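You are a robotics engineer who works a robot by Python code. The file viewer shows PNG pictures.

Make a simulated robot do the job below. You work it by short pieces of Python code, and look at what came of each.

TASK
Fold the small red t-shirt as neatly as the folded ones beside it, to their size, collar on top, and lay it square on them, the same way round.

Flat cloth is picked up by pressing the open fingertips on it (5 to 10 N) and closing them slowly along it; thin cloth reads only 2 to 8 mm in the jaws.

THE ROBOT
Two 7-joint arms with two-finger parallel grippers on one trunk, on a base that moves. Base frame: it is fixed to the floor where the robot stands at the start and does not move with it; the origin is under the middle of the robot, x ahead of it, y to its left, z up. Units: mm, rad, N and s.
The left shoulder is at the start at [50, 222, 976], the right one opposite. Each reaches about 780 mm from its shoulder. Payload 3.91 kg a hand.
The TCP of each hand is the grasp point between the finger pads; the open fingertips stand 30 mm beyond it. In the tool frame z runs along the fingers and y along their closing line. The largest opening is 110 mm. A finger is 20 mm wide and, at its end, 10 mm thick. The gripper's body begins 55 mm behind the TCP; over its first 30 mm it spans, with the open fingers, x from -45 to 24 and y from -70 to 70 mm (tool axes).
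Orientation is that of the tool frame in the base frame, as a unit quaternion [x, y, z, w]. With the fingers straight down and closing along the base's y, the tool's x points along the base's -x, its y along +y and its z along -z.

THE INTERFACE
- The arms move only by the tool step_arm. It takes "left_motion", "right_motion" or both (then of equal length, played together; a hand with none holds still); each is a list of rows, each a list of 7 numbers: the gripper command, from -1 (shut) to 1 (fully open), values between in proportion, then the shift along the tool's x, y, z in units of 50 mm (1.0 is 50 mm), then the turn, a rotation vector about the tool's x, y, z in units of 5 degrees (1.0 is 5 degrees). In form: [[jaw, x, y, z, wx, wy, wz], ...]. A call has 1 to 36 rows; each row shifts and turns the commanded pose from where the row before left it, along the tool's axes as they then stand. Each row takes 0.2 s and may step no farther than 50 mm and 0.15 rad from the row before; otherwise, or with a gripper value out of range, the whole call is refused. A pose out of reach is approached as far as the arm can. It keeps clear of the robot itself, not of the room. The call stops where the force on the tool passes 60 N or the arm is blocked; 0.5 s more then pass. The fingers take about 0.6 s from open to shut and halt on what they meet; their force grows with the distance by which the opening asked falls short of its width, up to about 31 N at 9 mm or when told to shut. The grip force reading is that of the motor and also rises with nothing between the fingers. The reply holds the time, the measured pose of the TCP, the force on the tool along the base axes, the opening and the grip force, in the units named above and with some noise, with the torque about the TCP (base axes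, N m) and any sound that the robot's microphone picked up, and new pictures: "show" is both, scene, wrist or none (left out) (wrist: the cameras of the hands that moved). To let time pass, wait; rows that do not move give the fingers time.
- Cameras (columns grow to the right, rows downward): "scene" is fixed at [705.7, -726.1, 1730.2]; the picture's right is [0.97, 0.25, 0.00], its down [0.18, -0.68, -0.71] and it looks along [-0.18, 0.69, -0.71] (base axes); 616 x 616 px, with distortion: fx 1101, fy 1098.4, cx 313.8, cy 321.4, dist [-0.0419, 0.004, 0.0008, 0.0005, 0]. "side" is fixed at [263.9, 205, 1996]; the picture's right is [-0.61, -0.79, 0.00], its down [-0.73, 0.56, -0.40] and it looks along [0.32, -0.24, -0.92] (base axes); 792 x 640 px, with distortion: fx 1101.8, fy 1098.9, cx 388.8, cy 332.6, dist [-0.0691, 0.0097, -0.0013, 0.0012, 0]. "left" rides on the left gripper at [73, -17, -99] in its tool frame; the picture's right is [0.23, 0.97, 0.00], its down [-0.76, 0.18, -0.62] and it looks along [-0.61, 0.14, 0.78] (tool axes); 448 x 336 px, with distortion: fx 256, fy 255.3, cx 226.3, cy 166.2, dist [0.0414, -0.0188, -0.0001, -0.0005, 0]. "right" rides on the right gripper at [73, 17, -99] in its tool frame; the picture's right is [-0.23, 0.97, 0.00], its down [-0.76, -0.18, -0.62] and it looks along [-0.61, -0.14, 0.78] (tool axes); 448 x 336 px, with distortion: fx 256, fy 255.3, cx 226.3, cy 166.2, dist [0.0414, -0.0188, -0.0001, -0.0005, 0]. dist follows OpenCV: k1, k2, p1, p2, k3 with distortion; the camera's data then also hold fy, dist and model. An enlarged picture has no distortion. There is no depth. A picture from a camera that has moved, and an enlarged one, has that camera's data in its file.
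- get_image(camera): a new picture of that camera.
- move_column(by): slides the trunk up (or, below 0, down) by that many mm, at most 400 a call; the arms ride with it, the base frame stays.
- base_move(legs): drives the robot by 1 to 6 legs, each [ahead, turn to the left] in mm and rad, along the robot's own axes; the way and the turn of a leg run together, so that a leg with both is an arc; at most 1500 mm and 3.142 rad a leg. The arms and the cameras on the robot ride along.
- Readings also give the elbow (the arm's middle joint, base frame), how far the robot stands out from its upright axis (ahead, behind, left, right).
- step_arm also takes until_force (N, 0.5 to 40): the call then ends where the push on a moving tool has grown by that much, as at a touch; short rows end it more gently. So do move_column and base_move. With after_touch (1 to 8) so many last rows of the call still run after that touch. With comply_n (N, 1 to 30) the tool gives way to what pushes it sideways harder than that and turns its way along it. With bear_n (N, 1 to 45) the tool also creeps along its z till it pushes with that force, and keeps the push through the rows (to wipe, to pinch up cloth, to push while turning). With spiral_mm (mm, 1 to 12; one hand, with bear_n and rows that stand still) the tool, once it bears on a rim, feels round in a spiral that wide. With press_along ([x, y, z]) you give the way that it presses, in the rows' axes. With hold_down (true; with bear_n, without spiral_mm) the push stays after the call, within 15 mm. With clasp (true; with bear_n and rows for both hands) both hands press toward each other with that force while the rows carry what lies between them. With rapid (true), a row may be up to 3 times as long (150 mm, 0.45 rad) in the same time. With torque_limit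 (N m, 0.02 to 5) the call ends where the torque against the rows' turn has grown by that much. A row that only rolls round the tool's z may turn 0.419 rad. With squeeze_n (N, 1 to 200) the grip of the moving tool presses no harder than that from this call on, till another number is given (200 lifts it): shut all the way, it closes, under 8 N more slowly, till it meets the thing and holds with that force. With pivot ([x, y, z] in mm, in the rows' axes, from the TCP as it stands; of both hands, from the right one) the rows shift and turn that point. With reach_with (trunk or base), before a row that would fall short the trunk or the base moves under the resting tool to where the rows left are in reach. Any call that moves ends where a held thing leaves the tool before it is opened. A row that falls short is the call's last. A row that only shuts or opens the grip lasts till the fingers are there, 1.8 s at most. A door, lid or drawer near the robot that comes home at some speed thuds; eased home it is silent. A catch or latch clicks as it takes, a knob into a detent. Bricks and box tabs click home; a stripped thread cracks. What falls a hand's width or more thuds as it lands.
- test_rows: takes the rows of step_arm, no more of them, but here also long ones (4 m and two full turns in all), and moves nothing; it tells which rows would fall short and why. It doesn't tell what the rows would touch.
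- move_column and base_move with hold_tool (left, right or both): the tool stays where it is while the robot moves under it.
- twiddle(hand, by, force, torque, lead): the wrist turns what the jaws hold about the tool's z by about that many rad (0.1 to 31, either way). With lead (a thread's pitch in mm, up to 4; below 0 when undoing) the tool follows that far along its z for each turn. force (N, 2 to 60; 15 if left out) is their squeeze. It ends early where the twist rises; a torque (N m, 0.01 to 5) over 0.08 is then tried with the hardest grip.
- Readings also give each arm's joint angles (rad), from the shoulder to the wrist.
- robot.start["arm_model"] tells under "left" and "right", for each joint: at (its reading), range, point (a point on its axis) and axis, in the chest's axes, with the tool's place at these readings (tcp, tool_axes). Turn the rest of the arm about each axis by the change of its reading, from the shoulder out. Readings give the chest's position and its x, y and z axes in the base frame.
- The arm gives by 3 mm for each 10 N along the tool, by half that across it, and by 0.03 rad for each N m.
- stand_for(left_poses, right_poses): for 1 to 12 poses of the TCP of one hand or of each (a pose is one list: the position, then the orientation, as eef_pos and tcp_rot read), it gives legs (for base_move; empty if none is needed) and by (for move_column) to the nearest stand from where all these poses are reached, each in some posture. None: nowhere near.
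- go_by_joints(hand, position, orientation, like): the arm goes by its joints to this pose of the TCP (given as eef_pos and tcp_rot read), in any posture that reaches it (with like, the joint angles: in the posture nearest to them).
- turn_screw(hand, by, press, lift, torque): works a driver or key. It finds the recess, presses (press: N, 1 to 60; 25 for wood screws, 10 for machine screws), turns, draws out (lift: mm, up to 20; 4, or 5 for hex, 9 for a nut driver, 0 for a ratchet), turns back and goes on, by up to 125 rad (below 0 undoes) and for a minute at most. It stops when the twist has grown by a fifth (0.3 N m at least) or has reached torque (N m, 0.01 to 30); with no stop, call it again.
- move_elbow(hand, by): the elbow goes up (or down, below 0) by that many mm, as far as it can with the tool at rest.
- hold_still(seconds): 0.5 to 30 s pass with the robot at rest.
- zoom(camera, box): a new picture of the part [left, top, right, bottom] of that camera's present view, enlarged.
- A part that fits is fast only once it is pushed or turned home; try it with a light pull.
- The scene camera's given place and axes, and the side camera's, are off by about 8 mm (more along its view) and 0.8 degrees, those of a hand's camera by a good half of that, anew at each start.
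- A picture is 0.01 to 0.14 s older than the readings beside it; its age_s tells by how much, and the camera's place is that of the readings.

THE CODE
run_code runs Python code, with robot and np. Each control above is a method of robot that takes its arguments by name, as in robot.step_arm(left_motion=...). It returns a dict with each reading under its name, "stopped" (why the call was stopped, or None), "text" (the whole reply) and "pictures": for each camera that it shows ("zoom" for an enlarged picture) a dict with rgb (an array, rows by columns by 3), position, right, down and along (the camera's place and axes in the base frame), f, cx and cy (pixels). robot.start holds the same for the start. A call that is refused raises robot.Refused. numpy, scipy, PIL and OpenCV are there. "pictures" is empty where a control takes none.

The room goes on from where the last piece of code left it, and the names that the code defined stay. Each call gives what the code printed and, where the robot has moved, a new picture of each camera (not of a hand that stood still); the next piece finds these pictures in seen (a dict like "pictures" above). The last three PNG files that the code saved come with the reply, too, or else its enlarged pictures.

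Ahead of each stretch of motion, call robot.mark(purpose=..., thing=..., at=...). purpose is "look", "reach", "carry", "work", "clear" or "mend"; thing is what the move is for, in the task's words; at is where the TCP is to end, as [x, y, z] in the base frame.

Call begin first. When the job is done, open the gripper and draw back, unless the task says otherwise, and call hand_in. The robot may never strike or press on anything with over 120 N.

Request:
begin()

```text
The code runs in /workdir/runs/start0.
t: 0.0
left_eef_pos: [503.8, 192.1, 1067.8]
left_tcp_rot: [0.0, 1.0, 0.0, 0.0]
left_contact_force: [0.0, 0.0, 0.0]
left_wrist_torque: [0.0, 0.0, 0.0]
left_width: 110.0
left_finger_force: 0.1
left_joint angles: [2.407, 0.34, -2.208, 0.984, -0.78, 1.794, -2.667]
left_elbow: [250.0, 307.0, 1180.0]
right_eef_pos: [375.7, -145.7, 1133.3]
right_tcp_rot: [0.0, 1.0, 0.0, 0.0]
right_contact_force: [0.0, 0.0, 0.0]
right_wrist_torque: [0.0, 0.0, 0.0]
right_width: 110.0
right_finger_force: 0.2
right_joint angles: [2.773, 0.384, -2.22, 1.351, -0.539, 1.822, -2.421]
right_elbow: [163.0, -319.0, 1235.0]
trunk travel left (down, up): [-218.0, 264.0]
robot x, y, heading: [1.0, 1.2, 0.003]
stands out: [550.0, 290.0, 380.0, 390.0]
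chest position: [0.0, -0.0, 976.3]
chest axes: [[1.0, 0.0, 0.0], [0.0, 1.0, 0.0], [0.0, 0.0, 1.0]]
at 0 s; pictures: scene, right, left, side
```

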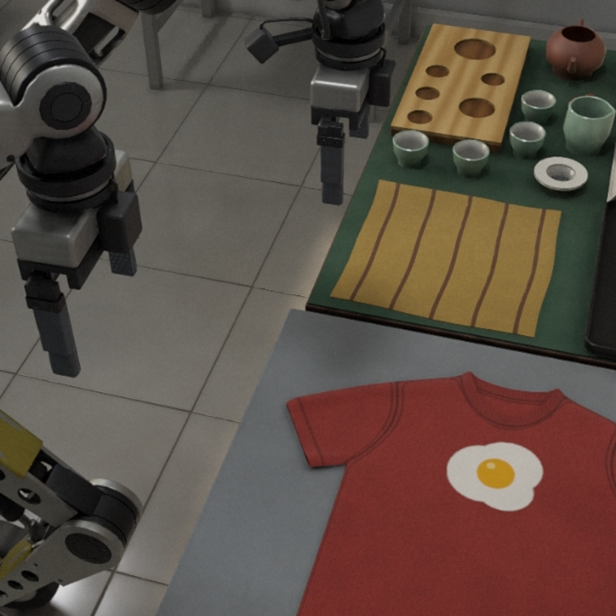

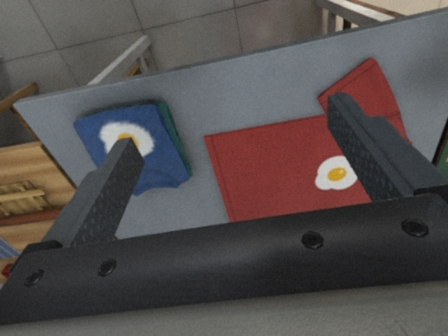

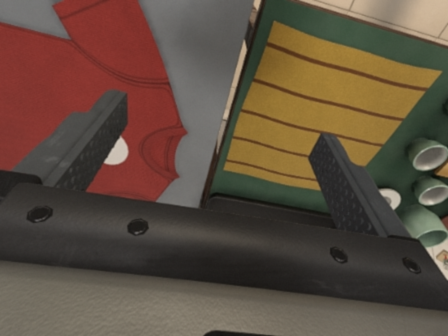

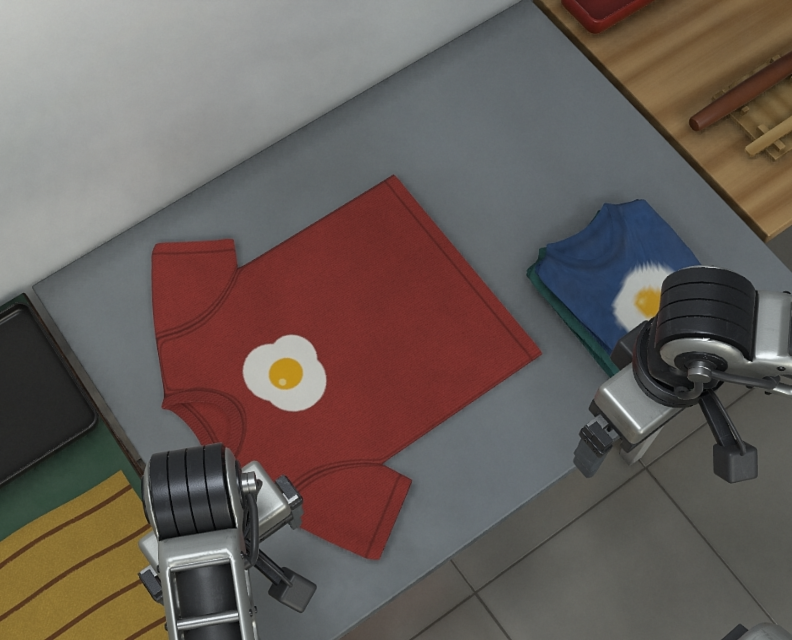

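```python
print(robot.start.keys())
for k,v in robot.start['pictures'].items():
    print(k, {kk:(vv if kk!='rgb' else vv.shape) for kk,vv in v.items()})
print(robot.start['arm_model'])
z1=robot.zoom(camera='side',box=[500,170,740,400])
z2=robot.zoom(camera='right',box=[50,70,220,210])
z3=robot.zoom(camera='side',box=[130,150,570,590])
print(z1['text'])
```

```text
dict_keys(['stopped', 'text', 't', 'left_eef_pos', 'left_tcp_rot', 'left_contact_force', 'left_wrist_torque', 'left_width', 'left_finger_force', 'left_joint angles', 'left_elbow', 'right_eef_pos', 'right_tcp_rot', 'right_contact_force', 'right_wrist_torque', 'right_width', 'right_finger_force', 'right_joint angles', 'right_elbow', 'trunk travel left (down, up)', 'robot x, y, heading', 'stands out', 'chest position', 'chest axes', 'pictures', 'arm_model'])
scene {'position': array([ 705.7, -726.1, 1730.2]), 'right': array([0.9674, 0.2531, 0.    ]), 'down': array([ 0.1785, -0.6821, -0.7092]), 'along': array([-0.1795,  0.6861, -0.7051]), 'f': 1101.0, 'cx': 313.8, 'cy': 321.4, 'fy': 1098.4, 'dist': array([-0.0419,  0.004 ,  0.0008,  0.0005,  0.    ]), 'model': 'radial', 'age_s': 0.083, 'rgb': (616, 616, 3)}
right {'position': array([ 303.8, -127.2, 1233. ]), 'right': array([ 2.262e-01,  9.741e-01, -5.000e-04]), 'down': array([ 0.7613, -0.1764,  0.624 ]), 'along': array([ 0.6077, -0.1416, -0.7814]), 'f': 256.0, 'cx': 226.3, 'cy': 166.2, 'fy': 255.3, 'dist': array([ 0.0414, -0.0188, -0.0001, -0.0005,  0.    ]), 'model': 'radial', 'age_s': 0.027, 'rgb': (336, 448, 3)}
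left {'position': array([ 431.8,  175.5, 1166. ]), 'right': array([-2.269e-01,  9.739e-01, -6.000e-04]), 'down': array([0.7617, 0.1778, 0.623 ]), 'along': array([ 0.6069,  0.141 , -0.7822]), 'f': 256.0, 'cx': 226.3, 'cy': 166.2, 'fy': 255.3, 'dist': array([ 0.0414, -0.0188, -0.0001, -0.0005,  0.    ]), 'model': 'radial', 'age_s': 0.047, 'rgb': (336, 448, 3)}
side {'position': array([ 263.9,  205. , 1996. ]), 'right': array([-0.6069, -0.7948,  0.    ]), 'down': array([-0.7286,  0.5564, -0.3994]), 'along': array([ 0.3174, -0.2424, -0.9168]), 'f': 1101.8, 'cx': 388.8, 'cy': 332.6, 'fy': 1098.9, 'dist': array([-0.0691,  0.0097, -0.0013,  0.0012,  0.    ]), 'model': 'radial', 'age_s': 0.099, 'rgb': (640, 792, 3)}
{'left': {'at': [2.40681, 0.34104, -2.20837, 0.98471, -0.78016, 1.79367, -2.66756], 'range': [[-1.15192, 2.96706], [-0.40143, 2.56563], [-2.56563, 2.56563], [0.03491, 2.51327], [-2.86234, 2.86234], [-2.00713, 2.00713], [-3.00197, 3.00197]], 'point': [[50.0, 157.8, 0.0], [50.0, 222.2, 0.0], [106.4, 252.1, 62.4], [250.5, 306.6, 204.1], [334.0, 279.5, 238.3], [503.9, 192.1, 281.5], [503.9, 192.1, 226.5]], 'axis': [[0.0, -1.0, 0.0], [-0.742, 0.0, 0.6704], [-0.6318, -0.3344, -0.6993], [0.4628, 0.561, -0.6864], [-0.8675, 0.4459, -0.2205], [0.4572, 0.8894, -0.0004], [0.0007, 0.0, 1.0]], 'slides': [False, False, False, False, False, False, False], 'tcp': [503.8, 192.1, 91.5], 'tool_axes': [[-1.0, 0.0008, 0.0007], [0.0008, 1.0, 0.0], [-0.0007, 0.0, -1.0]]}, 'right': {'at': [2.77403, 0.38485, -2.21954, 1.35141, -0.54, 1.8223, -2.42147], 'range': [[-1.15192, 2.96706], [-0.40143, 2.56563], [-2.56563, 2.56563], [0.03491, 2.51327], [-2.86234, 2.86234], [-2.00713, 2.00713], [-3.00197, 3.00197]], 'point': [[50.0, -157.8, 0.0], [50.0, -222.2, 0.0], [79.7, -255.8, 77.2], [162.5, -319.2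, 258.7], [233.2, -270.8, 298.2], [375.7, -145.6, 346.9], [375.7, -145.7, 291.9]], 'axis': [[0.0, -1.0, 0.0], [0.9332, 0.0, -0.3593], [0.333, -0.3754, 0.865], [-0.6621, 0.56, 0.4979], [0.7277, 0.6391, 0.2489], [-0.6599, 0.7514, -0.0001], [0.0001, -0.0001, -1.0]], 'slides': [False, False, False, False, False, False, False], 'tcp': [375.7, -145.7, 156.9], 'tool_axes': [[-1.0, -0.0005, -0.0001], [-0.0005, 1.0, -0.0001], [0.0001, -0.0001, -1.0]]}}
2.75 times; it has an f, cx and cy of its own
at 0 s; pictures: 002_zoom.png, 003_zoom.png, 004_zoom.png
```

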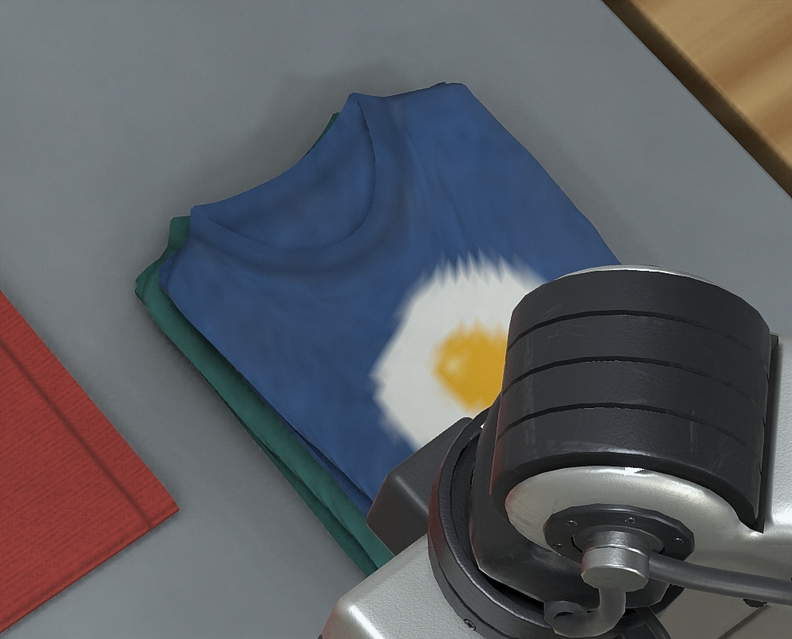

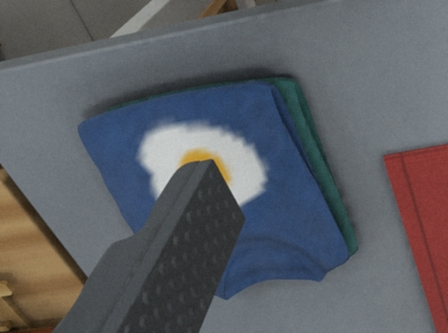

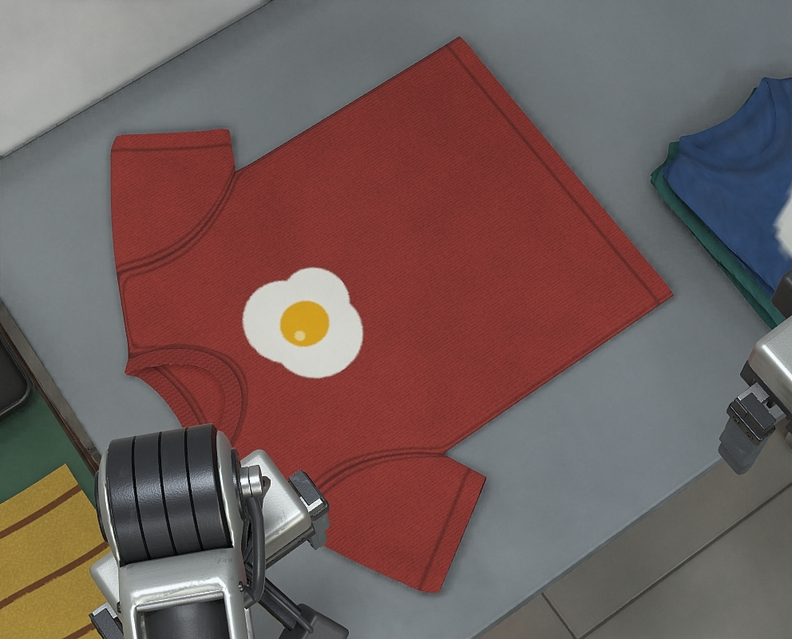

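```python
import cv2
from PIL import Image
from scipy.spatial.transform import Rotation as Rot
P0=robot.start['pictures']
def Kd(c):
    K=np.array([[c['f'],0,c['cx']],[0,c.get('fy',c['f']),c['cy']],[0,0,1.]])
    d=np.array(c.get('dist',np.zeros(5)),float) if c.get('dist') is not None else np.zeros(5)
    return K,d
def Rm(c): return np.array([c['right'],c['down'],c['along']],float)
def ray(c,u,v):
    K,d=Kd(c)
    p=cv2.undistortPoints(np.array([[[u,v]]],float),K,d)[0,0]
    r=Rm(c).T@np.array([p[0],p[1],1.]); return np.array(c['position'],float), r/np.linalg.norm(r)
def onz(c,u,v,z):
    o,r=ray(c,u,v); return o+r*(z-o[2])/r[2]
def proj(c,X):
    K,d=Kd(c); X=np.atleast_2d(np.array(X,float))
    Y=(X-np.array(c['position']))@Rm(c).T
    return cv2.projectPoints(Y,np.zeros(3),np.zeros(3),K,d)[0][:,0]
def tri(obs):
    A=np.zeros((3,3));b=np.zeros(3);rs=[]
    for c,u,v in obs:
        o,r=ray(c,u,v);M=np.eye(3)-np.outer(r,r);A+=M;b+=M@o;rs.append((o,M))
    X=np.linalg.solve(A,b); return X,[round(float(np.linalg.norm(M@(X-o))),1) for o,M in rs]
S,C,L,R=P0['side'],P0['scene'],P0['left'],P0['right']
np.set_printoptions(precision=1,suppress=True)
pts={'yolk':[(S,285.5,373),(C,495,473),(R,337,174)],
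'sl_out':[(S,378,560),(C,287,403),(R,373,59)],
'sl_in':[(S,411,480),(C,310,466),(R,319,96),(L,54,6)],
'pit':[(S,385,463),(C,346,464),(L,72,40)],
'col_far':[(S,163,405),(C,560,390),(L,178,177)],
'col_near':[(C,470,373),(L,186,131)],
'hem_near':[(S,541,353),(R,205,136)],
}
for k,o in pts.items(): print(k,*tri(o))
for n,c in P0.items(): Image.fromarray(c['rgb']).resize((c['rgb'].shape[1]*2,c['rgb'].shape[0]*2),Image.BICUBIC).save(f'big_{n}.png') if n in('left','right') else None
```

```text
yolk [711.8  17.8 799. ] [2.5, 7.3, 9.3]
sl_out [472.9  63.2 795.6] [2.6, 10.6, 12.3]
sl_in [521.5 -19.1 794.8] [3.4, 8.4, 10.0, 2.4]
pit [557.2  -9.9 787.3] [2.9, 3.0, 5.4]
col_far [767.8 154.1 790.6] [2.8, 2.2, 4.6]
col_near [664.4 158.3 786.3] [2.6, 2.6]
hem_near [ 540.6 -224.5  829.2] [2.2, 2.2]
at 0 s; pictures: big_right.png, big_left.png
```

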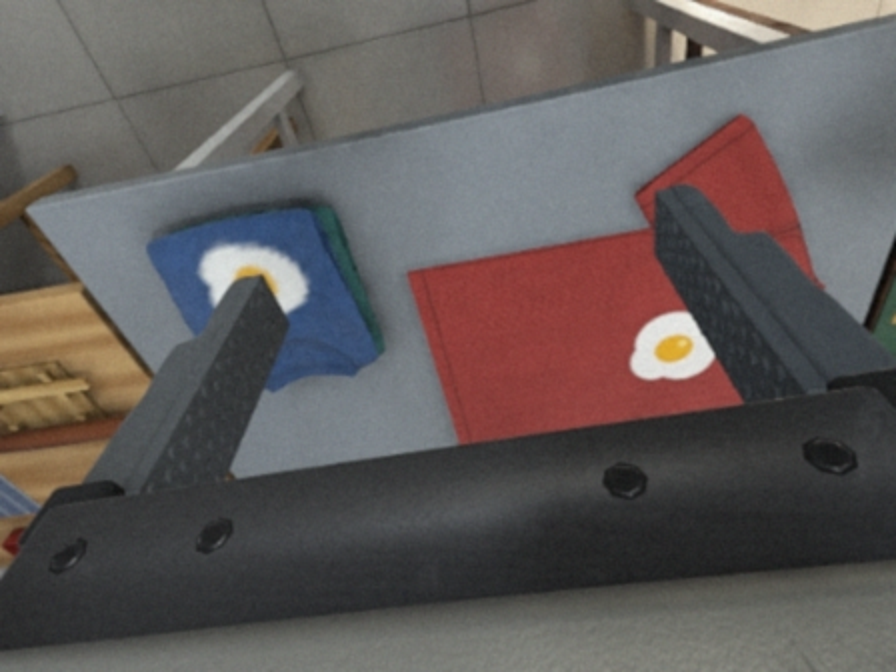

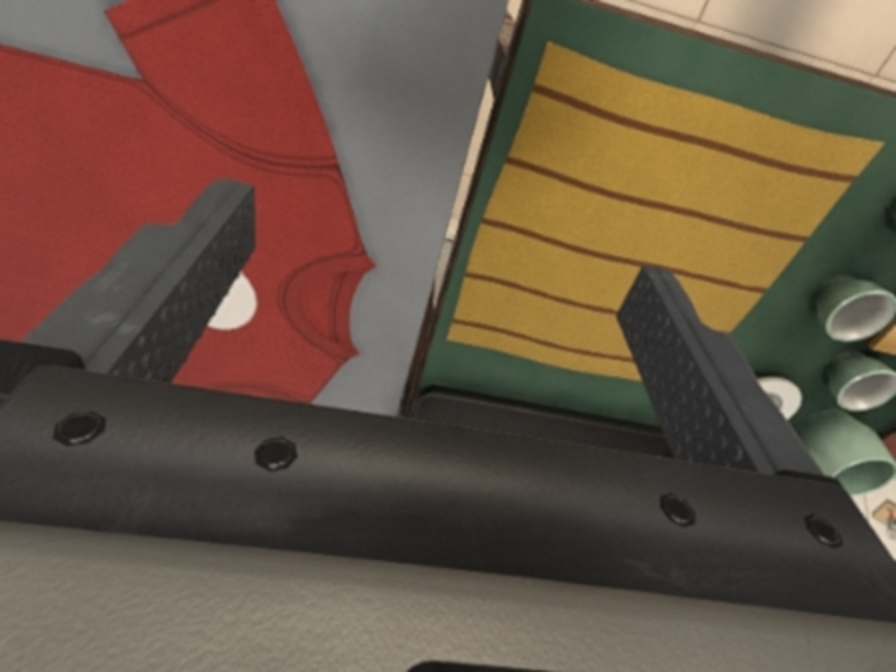

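```python
Z={}
Z['s_rh']=robot.zoom(camera='side',box=[545,375,677,482])['pictures']['zoom']
Z['s_lh']=robot.zoom(camera='side',box=[120,430,380,640])['pictures']['zoom']
Z['c_h']=robot.zoom(camera='scene',box=[0,60,400,460])['pictures']['zoom']
for k,v in Z.items(): print(k,{kk:(vv if kk!='rgb' else vv.shape) for kk,vv in v.items()})
```

```text
s_rh {'position': array([ 263.9,  205. , 1996. ]), 'right': array([-0.6, -0.8,  0. ]), 'down': array([-0.7,  0.6, -0.4]), 'along': array([ 0.3, -0.2, -0.9]), 'f': 6508.0, 'cx': -921.6, 'cy': -251.8, 'age_s': 0.099, 'rgb': (639, 792, 3)}
s_lh {'position': array([ 263.9,  205. , 1996. ]), 'right': array([-0.6, -0.8,  0. ]), 'down': array([-0.7,  0.6, -0.4]), 'along': array([ 0.3, -0.2, -0.9]), 'f': 3287.5, 'cx': 814.8, 'cy': -291.8, 'age_s': 0.099, 'rgb': (639, 792, 3)}
c_h {'position': array([ 705.7, -726.1, 1730.2]), 'right': array([1. , 0.3, 0. ]), 'down': array([ 0.2, -0.7, -0.7]), 'along': array([-0.2,  0.7, -0.7]), 'f': 1681.8, 'cx': 483.2, 'cy': 402.9, 'age_s': 0.083, 'rgb': (616, 616, 3)}
at 0 s; pictures: 005_zoom.png, 006_zoom.png, 007_zoom.png
```

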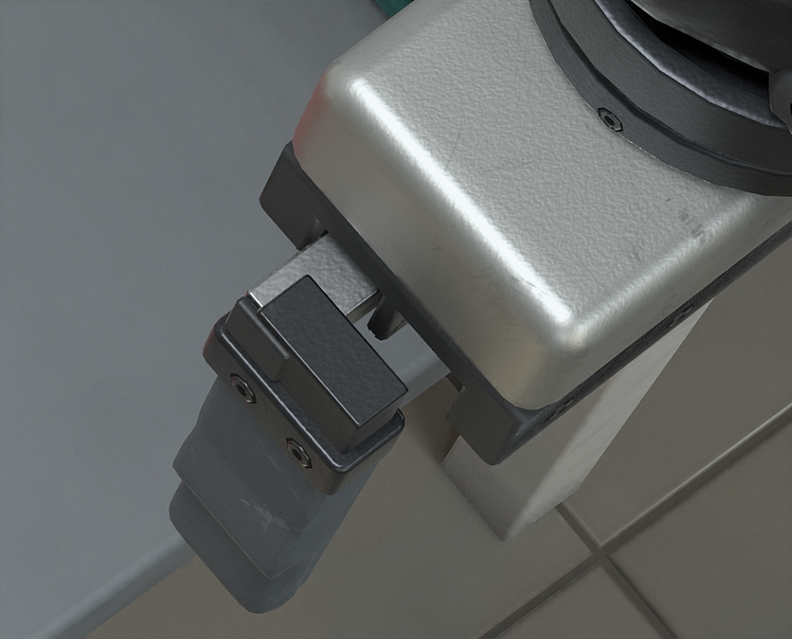

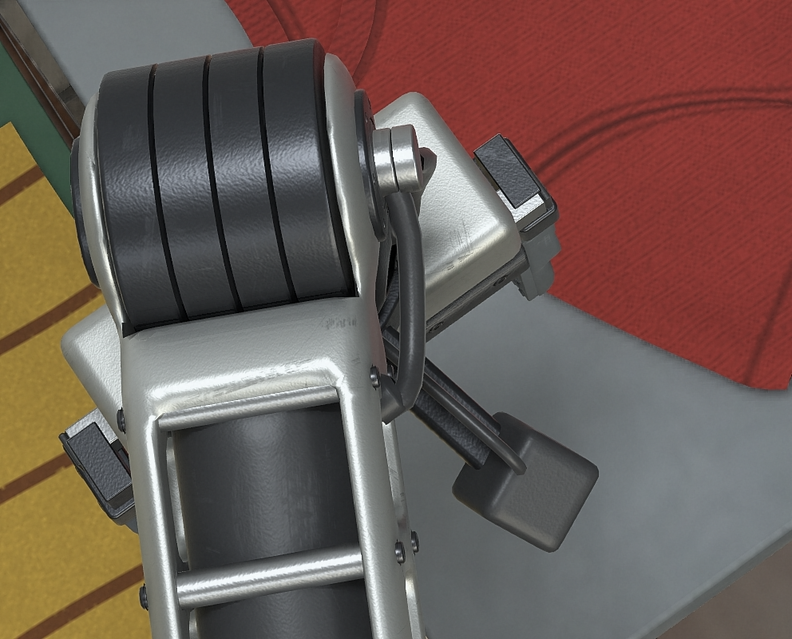

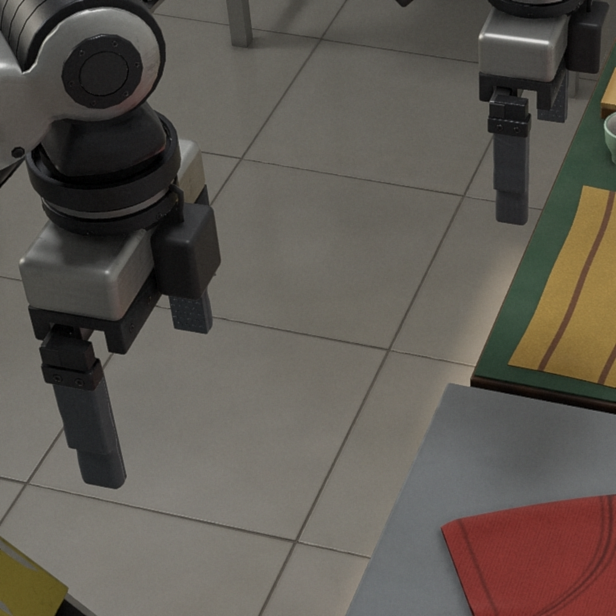

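```python
print(proj(Z['s_rh'],[[365.7,-80.7,1103.3],[385.7,-80.7,1103.3]]))
print(proj(Z['c_h'],[[375.7,-210.7,1103.3],[375.7,-90.7,1103.3],[503.8,127.1,1037.8],[503.8,247.1,1037.8]]))
print(proj(R,[[365.7,-200.7,1103.3],[385.7,-200.7,1103.3],[365.7,-90.7,1103.3],[385.7,-90.7,1103.3]])*2)
print(proj(L,[[493.8,137.1,1037.8],[513.8,137.1,1037.8],[493.8,247.1,1037.8],[513.8,247.1,1037.8]])*2)
def crop(c,pts,r=16,k=8,name='crop.png',cols=4):
    ims=[]
    for (u,v) in pts:
        u=int(round(u));v=int(round(v))
        im=Image.fromarray(c['rgb']).crop((u-r,v-r,u+r+1,v+r+1)).resize(((2*r+1)*k,)*2,Image.BICUBIC)
        a=np.array(im); m=r*k+k//2
        a[m,:m-12]=[0,255,255];a[m,m+12:]=[0,255,255];a[:m-12,m]=[0,255,255];a[m+12:,m]=[0,255,255]
        ims.append(a)
    while len(ims)%cols: ims.append(np.zeros_like(ims[0]))
    Image.fromarray(np.vstack([np.hstack(ims[i:i+cols]) for i in range(0,len(ims),cols)])).save(name)
crop(S,[(285,373),(378,560),(411,480),(385,463),(163,405),(541,353),(394,176),(237,267),(234,239),(156,243),(157,338),(32,286)],name='cs.png')
crop(C,[(495,473),(287,403),(310,466),(346,464),(560,390),(470,373),(291,310),(379,180),(561,210),(535,336),(331,296),(400,381)],name='cc.png')
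crop(R,[(337,174),(373,58),(319,96),(205,136),(14,104),(134,140),(329,97),(143,160)],name='cr.png')
```

```text
[[247.7 621.2]
 [154.4 512.8]]
[[111.8 470.1]
 [198.9 317.3]
 [514.5 210.5]
 [555.1 108.3]]
[[254.  260.7]
 [283.8 314.6]
 [644.  177.5]
 [643.7 244.3]]
[[252.1 178.9]
 [253.1 246.2]
 [646.5 263.3]
 [616.9 317.4]]
at 0 s; pictures: cs.png, cc.png, cr.png
```

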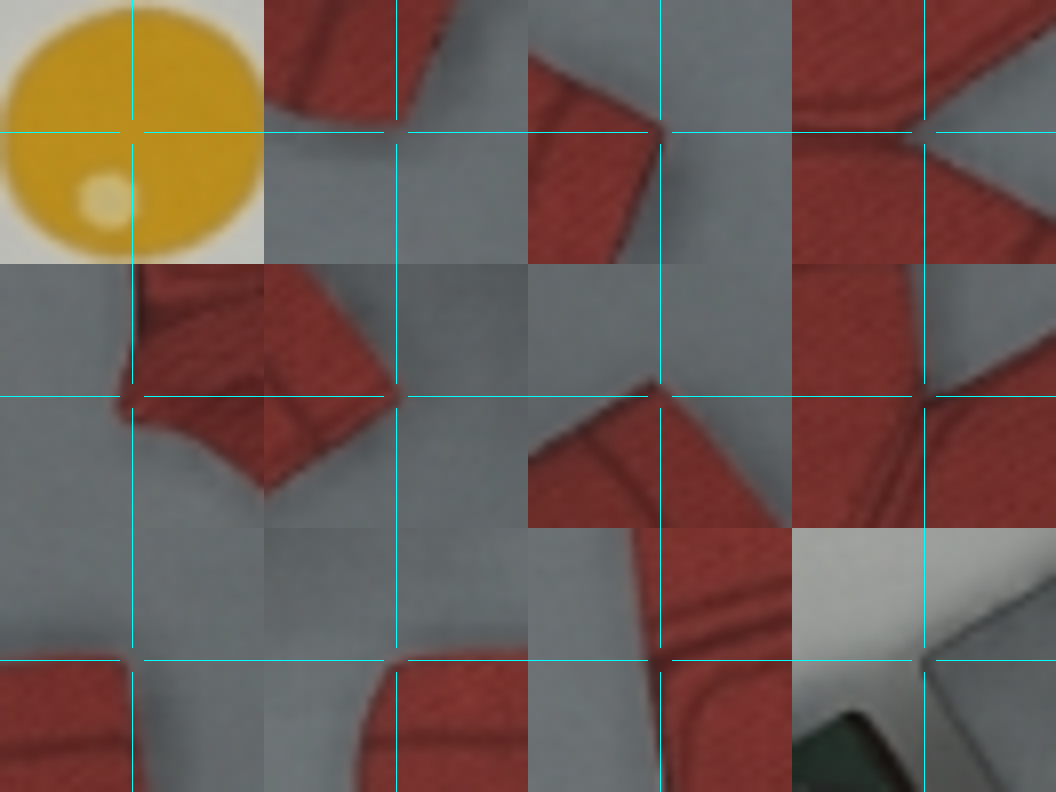

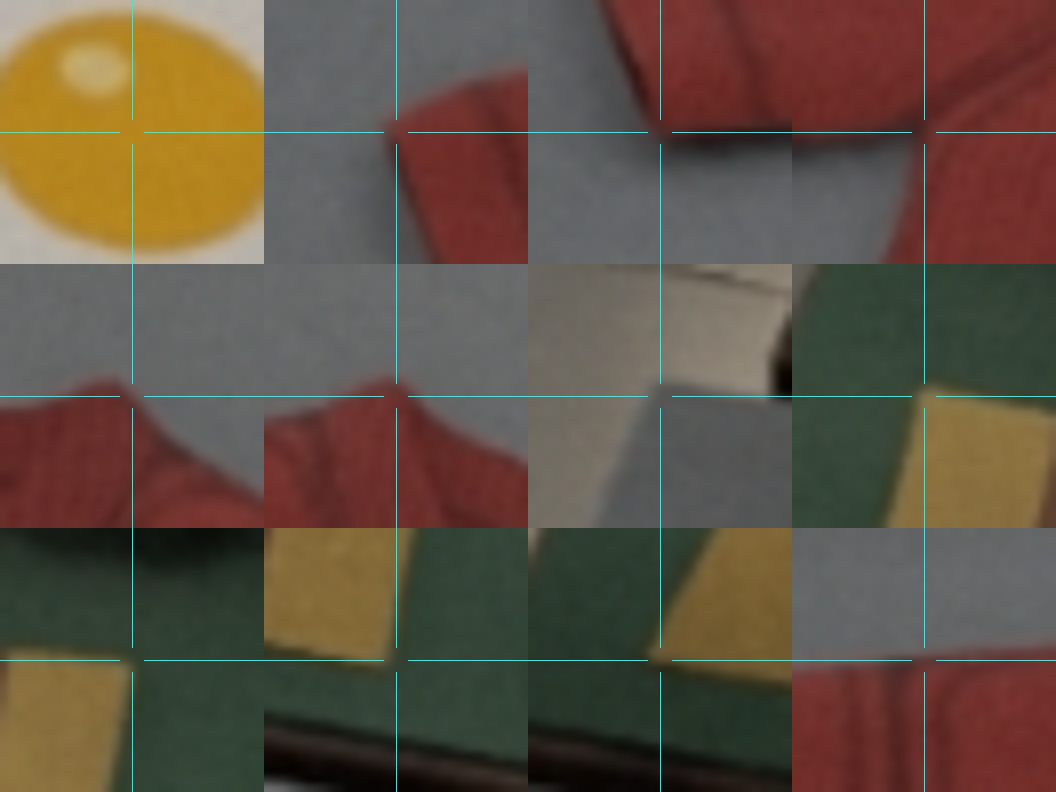

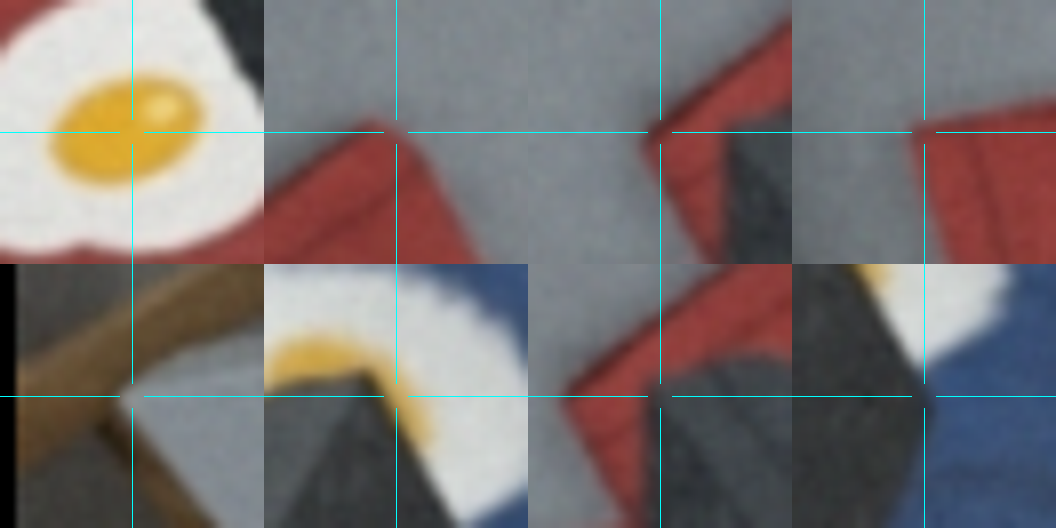

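```python
from scipy.optimize import least_squares
def corr(c,p):
    c=dict(c); Rr=Rot.from_rotvec(p[3:]).as_matrix()   # camera-frame correction
    M=Rm(c); c['position']=np.array(c['position'])+M.T@p[:3]
    M2=Rr@M; c['right'],c['down'],c['along']=M2; return c
names=['side','scene','left','right']
flat={'yolk':[('side',S,286,373),('scene',C,495.3,473.2),('right',R,336.3,173.7)],
'sl_out':[('side',S,378.5,559.5),('scene',C,286,402),('right',R,371,56.5)],
'sl_in':[('side',S,411.7,479.7),('scene',C,310,466.5),('right',R,316.8,97),('left',L,53,6)],
'pit':[('side',S,384,463.3),('scene',C,345,464.3),('left',L,71,39.5)],
'col_far':[('side',S,161.5,407),('scene',C,557.5,388),('left',L,179,177)],
'col_near':[('scene',C,469.5,371),('left',L,187.5,132.5)],
'hem_near':[('side',S,541.7,353),('right',R,203,136)],
'sh':[('scene',C,397,381.5),('left',L,169,82)],
}
free={'m1':[('scene',C,379,179),('left',L,441.5,71)],'m2':[('scene',C,329.5,295.5),('left',L,274,21)],
'm3':[('scene',C,534,337),('left',L,223.5,170.5),('side',S,121,470.5)]}
known=[('side',Z['s_rh'],212,568,[375.7,-80.7,1103.3],6),
('scene',Z['c_h'],102,486,[375.7,-210.7,1103.3],2),('scene',Z['c_h'],191,331,[375.7,-90.7,1103.3],2),
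('scene',Z['c_h'],511,223,[503.8,127.1,1037.8],2),('scene',Z['c_h'],551,121,[503.8,247.1,1037.8],2),
('right',R,137.3,149.3,[375.7,-200.7,1103.3],2),('right',R,327.3,111,[375.7,-90.7,1103.3],2),
('left',L,127,109,[503.8,137.1,1037.8],2),('left',L,315.5,145.5,[503.8,247.1,1037.8],2)]
def res(x,ret=False):
    ps={n:x[6*i:6*i+6] for i,n in enumerate(names)}; z=x[24]; r=[];k=25
    for i,n in enumerate(names):
        s=(5,0.008) if i<2 else (3,0.005)
        r+=list(ps[n][:3]/np.array([s[0],s[0],s[0]*1.5]))+list(ps[n][3:]/s[1])
    for nm,o in flat.items():
        X=[x[k],x[k+1],z];k+=2
        for n,c,u,v in o: r+=list((proj(corr(c,ps[n]),X)[0]-[u,v])/1.3)
    for nm,o in free.items():
        X=x[k:k+3];k+=3
        for n,c,u,v in o: r+=list((proj(corr(c,ps[n]),X)[0]-[u,v])/1.2)
    for n,c,u,v,X,s in known: r+=list((proj(corr(c,ps[n]),X)[0]-[u,v])/s)
    return np.array(r)
x0=[0]*24+[790]
for nm,o in flat.items(): x0+=list(tri([a[1:] for a in o])[0][:2])
for nm,o in free.items(): x0+=list(tri([a[1:] for a in o])[0])
sol=least_squares(res,x0,x_scale='jac');x=sol.x
np.set_printoptions(precision=3,suppress=True)
print(x[:24].reshape(4,6),x[24],x[25:41].reshape(-1,2),x[41:].reshape(-1,3));print(np.round(sol.fun,1))
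print('sd z',np.sqrt(np.linalg.inv(sol.jac.T@sol.jac)[24,24]))
CP={n:x[6*i:6*i+6] for i,n in enumerate(names)}; ZT=x[24]
np.set_printoptions(precision=1,suppress=True)
def ortho(c,z,x0=380,x1=1060,y0=-620,y1=260,s=1.2,grid=True):
    # up = +x, left = +y
    W=int((y1-y0)*s);H=int((x1-x0)*s)
    yy,xx=np.meshgrid(y1-np.arange(W)/s,x1-np.arange(H)/s)
    uv=proj(c,np.c_[xx.ravel(),yy.ravel(),np.full(xx.size,z)]).reshape(H,W,2).astype(np.float32)
    im=cv2.remap(c['rgb'],uv[...,0],uv[...,1],cv2.INTER_CUBIC)
    if grid:
        ov=im.copy()
        for X in range(int(np.ceil(x0/50))*50,int(x1),50):
            r=int(round((x1-X)*s));cv2.line(ov,(0,r),(W,r),(255,255,255),1);cv2.putText(im,str(X),(2,r-2),0,0.4,(255,255,0),1);cv2.putText(ov,str(X),(2,r-2),0,0.4,(255,255,0),1)
        for Y in range(int(np.ceil(y0/50))*50,int(y1),50):
            q=int(round((y1-Y)*s));cv2.line(ov,(q,0),(q,H),(255,255,255),1);cv2.putText(im,str(Y),(q+2,12),0,0.4,(255,255,0),1);cv2.putText(ov,str(Y),(q+2,12),0,0.4,(255,255,0),1)
        im=cv2.addWeighted(im,0.75,ov,0.25,0)
    return im
Sc=corr(S,CP['side']);Rc=corr(R,CP['right'])
Image.fromarray(ortho(Sc,ZT)).save('o1.png');Image.fromarray(ortho(Rc,ZT)).save('o2.png')
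```

```text
[[ 1.419 -0.707 -2.95   0.001  0.005  0.006]
 [ 1.946 -1.525  7.643 -0.007 -0.001 -0.001]
 [ 0.193 -0.073 -1.971 -0.001  0.002 -0.001]
 [-1.665 -2.748  1.944 -0.001  0.004  0.001]] 798.8214492964269 [[ 711.231   21.061]
 [ 470.428   64.571]
 [ 520.33   -18.677]
 [ 555.067   -5.043]
 [ 763.012  160.097]
 [ 661.597  161.835]
 [ 551.125 -235.231]
 [ 583.645  124.658]] [[483.074 499.591 793.526]
 [474.915 246.889 797.058]
 [727.599 238.203 796.941]]
[ 0.3 -0.1 -0.4  0.2  0.6  0.7  0.4 -0.3  1.  -0.9 -0.1 -0.1  0.1 -0.
 -0.4 -0.3  0.4 -0.3 -0.6 -0.9  0.4 -0.3  0.7  0.2 -0.4  0.4 -0.1  0.6
  0.   0.2  0.3 -0.2  0.3 -0.8 -0.4 -0.2 -0.   0.2  0.5  0.3 -0.4  0.1
  0.4 -0.6 -0.5 -0.1  0.4 -0.6 -0.8 -0.5  0.2  0.3  0.   0.4  0.4  0.4
 -0.2  0.  -0.   0.4 -0.  -0.2  0.1 -0.3 -0.6  0.  -0.   0.7  0.1 -0.
 -0.  -0.1  0.1 -0.  -0.  -0.1 -0.1 -0.1  0.1 -0.3 -0.1 -0.3  0.4 -0.1
  0.3 -0.1  0.1  0.1 -0.6  0.2 -0.1 -0.2  0.1 -0.2  0.1 -0.1  0.5 -0.2
 -0.4  0.4]
sd z 1.8574571217480915
at 0 s; pictures: o1.png, o2.png
```

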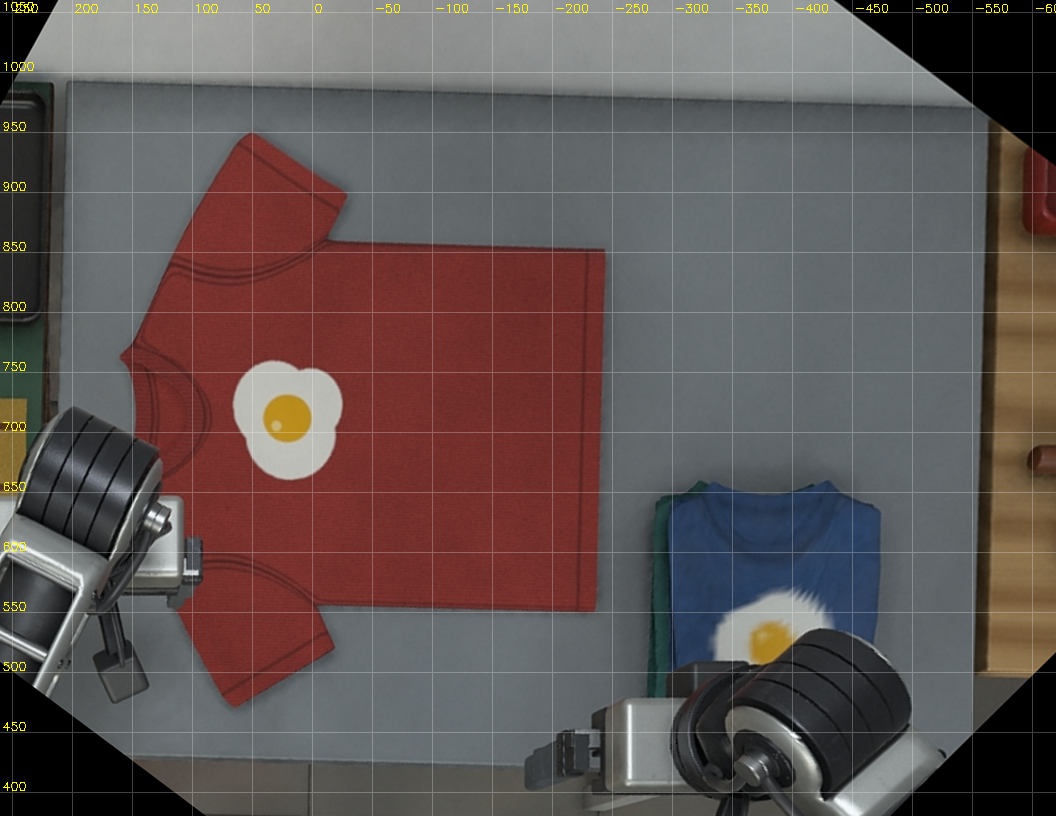

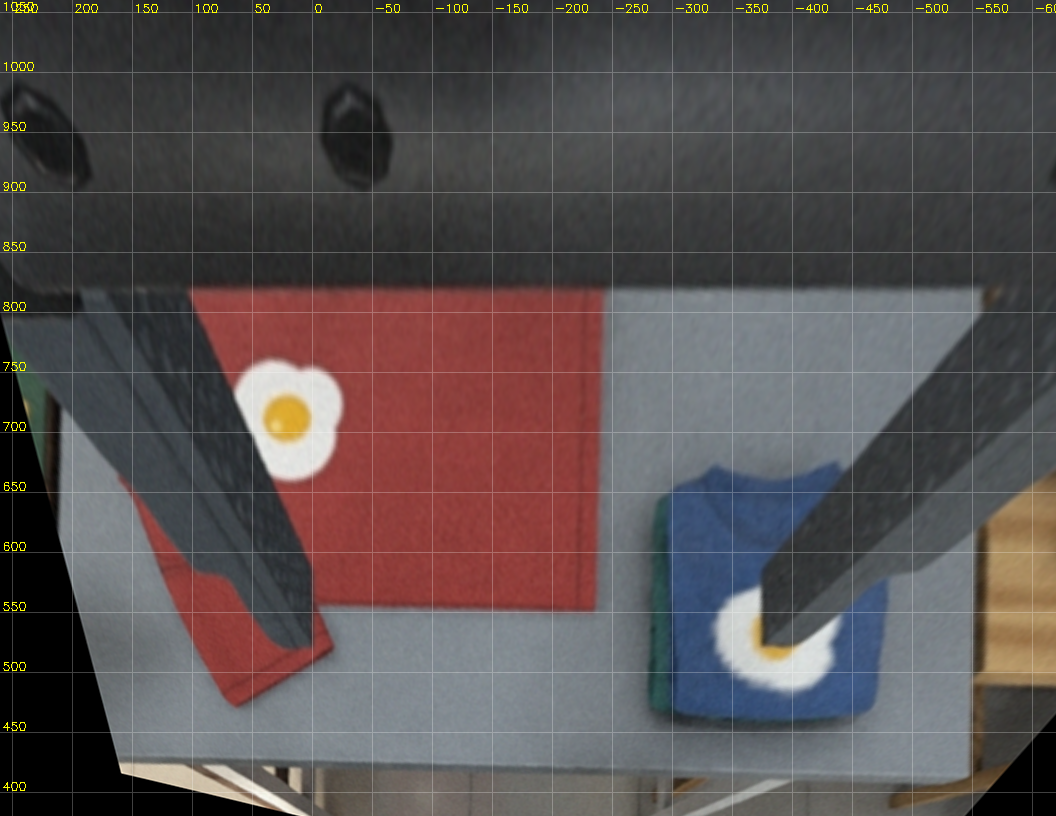

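```python
Z['col']=robot.zoom(camera='scene',box=[440,340,600,500])['pictures']['zoom']
Z['slv']=robot.zoom(camera='scene',box=[270,360,430,520])['pictures']['zoom']
Z['hem']=robot.zoom(camera='side',box=[470,290,602,397])['pictures']['zoom']
```

```text
at 0 s; pictures: 008_zoom.png, 009_zoom.png, 010_zoom.png
```

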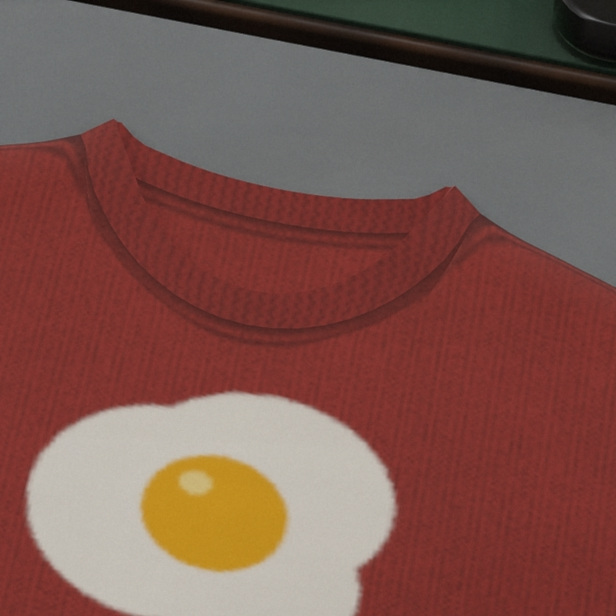

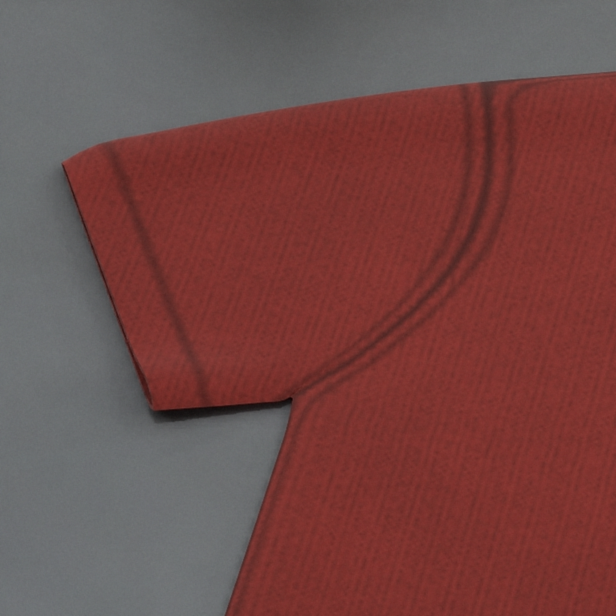

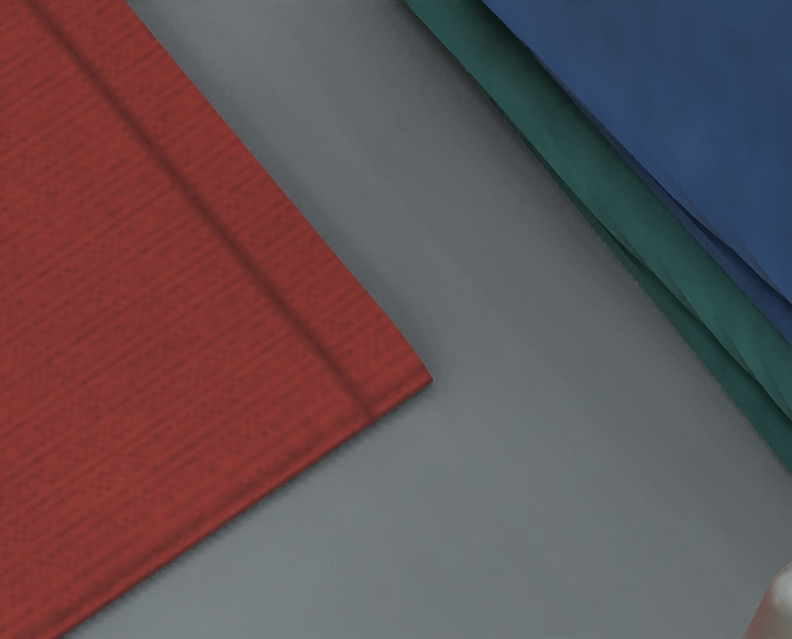

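```python
a=corr(z1['pictures']['zoom'],CP['side']);b=corr(z2['pictures']['zoom'],CP['right'])
for n,p,q in [('colL',(192,206),(324,281)),('colR',(353,93),(225,299)),('shL',(163,270),(348,256)),('green',(136,290),(357,252))]:
    print(n,*tri([(a,*p),(b,*q)]))
for z in (820,830):
    print(z,[onz(b,*p,z)[:2] for p in [(79,126),(275,84),(180,91),(120,205)]],[onz(a,*p,z)[:2] for p in [(463,84),(620,262),(161,275),(372,505),(285,176)]])
Image.fromarray(np.hstack([ortho(a,825,420,700,-520,-240,2),ortho(b,825,420,700,-520,-240,2)])).save('o1.png')
SP={n:onz(Sc,*p,ZT)[:2] for n,p in dict(hemN=(541.7,353),hemF=(393,174),pitN=(384,463.3),pitF=(237,267.5),colF=(161.5,407),slFi=(233.5,238.5),slFo=(156,243),shF=(157,338)).items()}
print(SP)
def qd(yaw,tilt=0):  # fingers down, yaw about z from the start pose; tilt>0 leans fingers ahead (+x)
    return Rot.from_euler('y',-tilt,degrees=True)*Rot.from_euler('z',yaw,degrees=True)*Rot.from_quat([0,1,0,0])
for X in (630,720,800,860):
  for yl,yr in ((-90,90),(90,-90),(0,0)):
    r=robot.stand_for(left_poses=[[X,125,826]+list(qd(yl).as_quat()),[X,125,1000]+list(qd(yl).as_quat())],right_poses=[[X,-225,826]+list(qd(yr).as_quat()),[X,-225,1000]+list(qd(yr).as_quat())])
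    print(X,yl,yr,r['text'] if isinstance(r,dict) else r)
```

```text
colL [ 647.7 -317.8  831.4] [1.8, 1.8]
colR [ 648.3 -412.9  831.4] [0.2, 0.2]
shL [ 635.5 -293.1  817.6] [2.2, 2.2]
green [ 638.2 -283.7  809.5] [0.6, 0.6]
820 [array([ 461.9, -447.7]), array([ 463.4, -289. ]), array([ 452.9, -358.7]), array([ 536.1, -457.8])] [array([ 625.8, -461.5]), array([ 518.4, -455.9]), array([ 633.8, -292.2]), array([ 497.4, -293.4]), array([ 638.4, -367.3])]
830 [array([ 458. , -439.9]), array([ 459.5, -285. ]), array([ 449.2, -353.1]), array([ 530.4, -449.8])] [array([ 622.8, -455.9]), array([ 516.2, -450.3]), array([ 630.7, -287.9]), array([ 495.4, -289.2]), array([ 635.2, -362.4])]
{'hemN': array([ 550.8, -235.1]), 'hemF': array([ 852.8, -243.3]), 'pitN': array([554.5,  -5.5]), 'pitF': array([861.3, -11.1]), 'colF': array([763.5, 160.1]), 'slFi': array([897.4, -30. ]), 'slFo': array([950.3,  50.3]), 'shF': array([840.6, 117.6])}
630 -90 90 legs: [[150.0, 0.0]]
by: 100.0
630 90 -90 legs: [[150.0, 0.0]]
by: 100.0
630 0 0 legs: [[150.0, 0.0]]
by: 100.0
720 -90 90 legs: [[225.0, 0.0]]
by: 100.0
720 90 -90 legs: [[225.0, 0.0]]
by: 100.0
720 0 0 legs: [[225.0, 0.0]]
by: 100.0
800 -90 90 legs: [[0.0, -0.244], [309.2, 0.0], [0.0, 0.244]]
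by: 100.0
800 90 -90 legs: [[0.0, -0.244], [309.2, 0.0], [0.0, 0.244]]
by: 100.0
800 0 0 legs: [[0.0, -0.244], [309.2, 0.0], [0.0, 0.244]]
by: 100.0
860 -90 90 legs: [[0.0, -0.244], [309.2, 0.0], [0.0, 0.244]]
by: 100.0
860 90 -90 legs: [[0.0, -0.244], [309.2, 0.0], [0.0, 0.244]]
by: 100.0
860 0 0 legs: [[0.0, -0.244], [309.2, 0.0], [0.0, 0.244]]
by: 100.0
at 0 s; pictures: scene, side, o1.png
```

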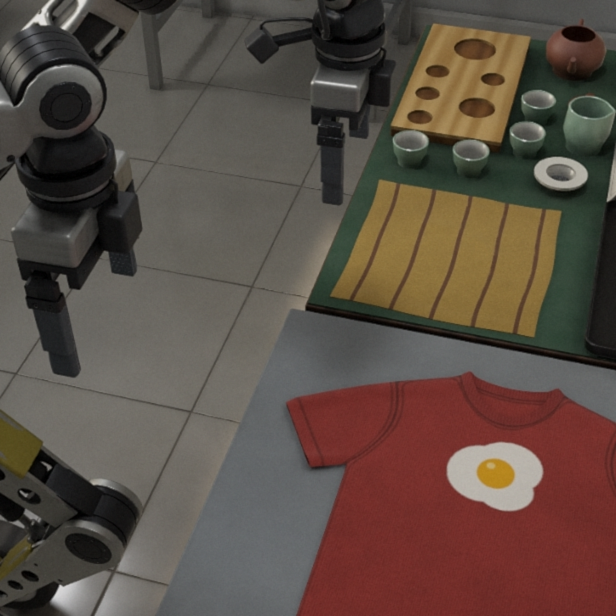

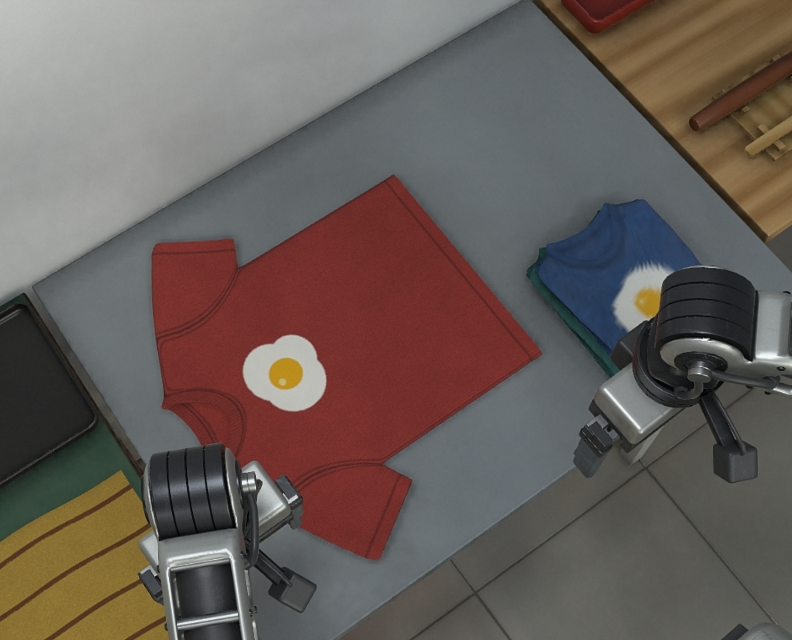

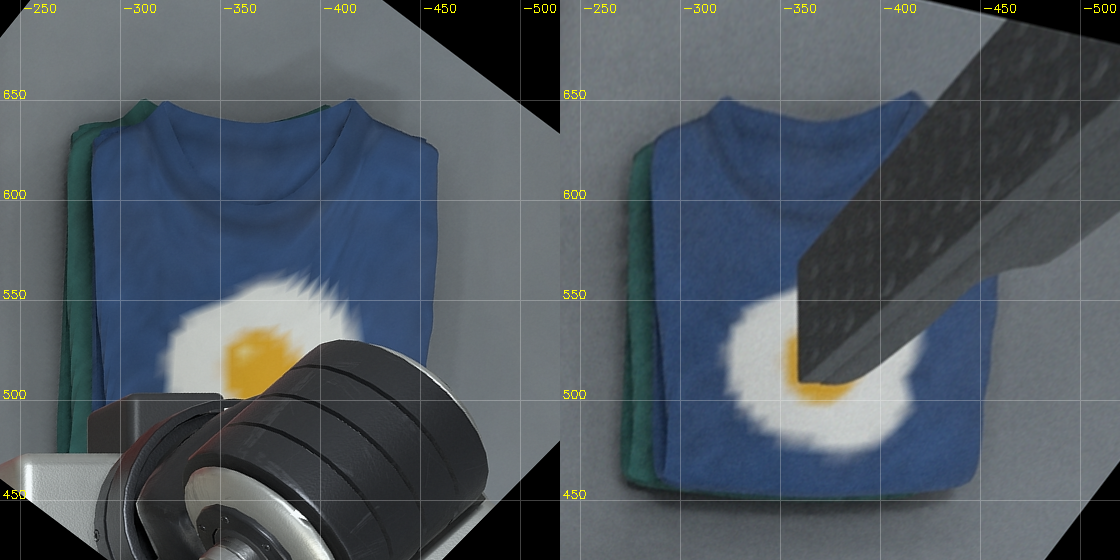

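```python
Cc=corr(C,CP['scene'])
print('leg foot side',onz(corr(Z['s_rh'],CP['side']),505,540,0),onz(corr(Z['s_rh'],CP['side']),443,467,0),onz(corr(Z['s_rh'],CP['side']),572,495,0))
print('leg foot right',onz(Rc,146,36,0),onz(Rc,151,43,0))
Z['l1']=robot.zoom(camera='right',box=[280,0,448,126])['pictures']['zoom']
Z['l2']=robot.zoom(camera='scene',box=[0,380,236,616])['pictures']['zoom']
Z['l3']=robot.zoom(camera='side',box=[450,400,792,640])['pictures']['zoom']
for Y in (150,175,200):
    print(Y,proj(Rc,[[450,Y,0],[450,Y,300],[450,Y,600],[450,Y,750]]))
```

```text
leg foot side [ 466.2 -511.4    0. ] [ 496.1 -511.7    0. ] [ 464.4 -538.4    0. ]
leg foot right [ 472.6 -530.6    0. ] [ 503.2 -521.     0. ]
150 [[306.  -14.3]
 [329.8  -6.4]
 [374.3   8.3]
 [415.1  21.6]]
175 [[312.6 -16.2]
 [338.5  -8.8]
 [387.2   4.9]
 [432.   17.6]]
200 [[319.3 -18.1]
 [347.4 -11.2]
 [400.3   1.5]
 [449.1  13.5]]
at 0 s; pictures: 024_zoom.png, 025_zoom.png, 026_zoom.png
```

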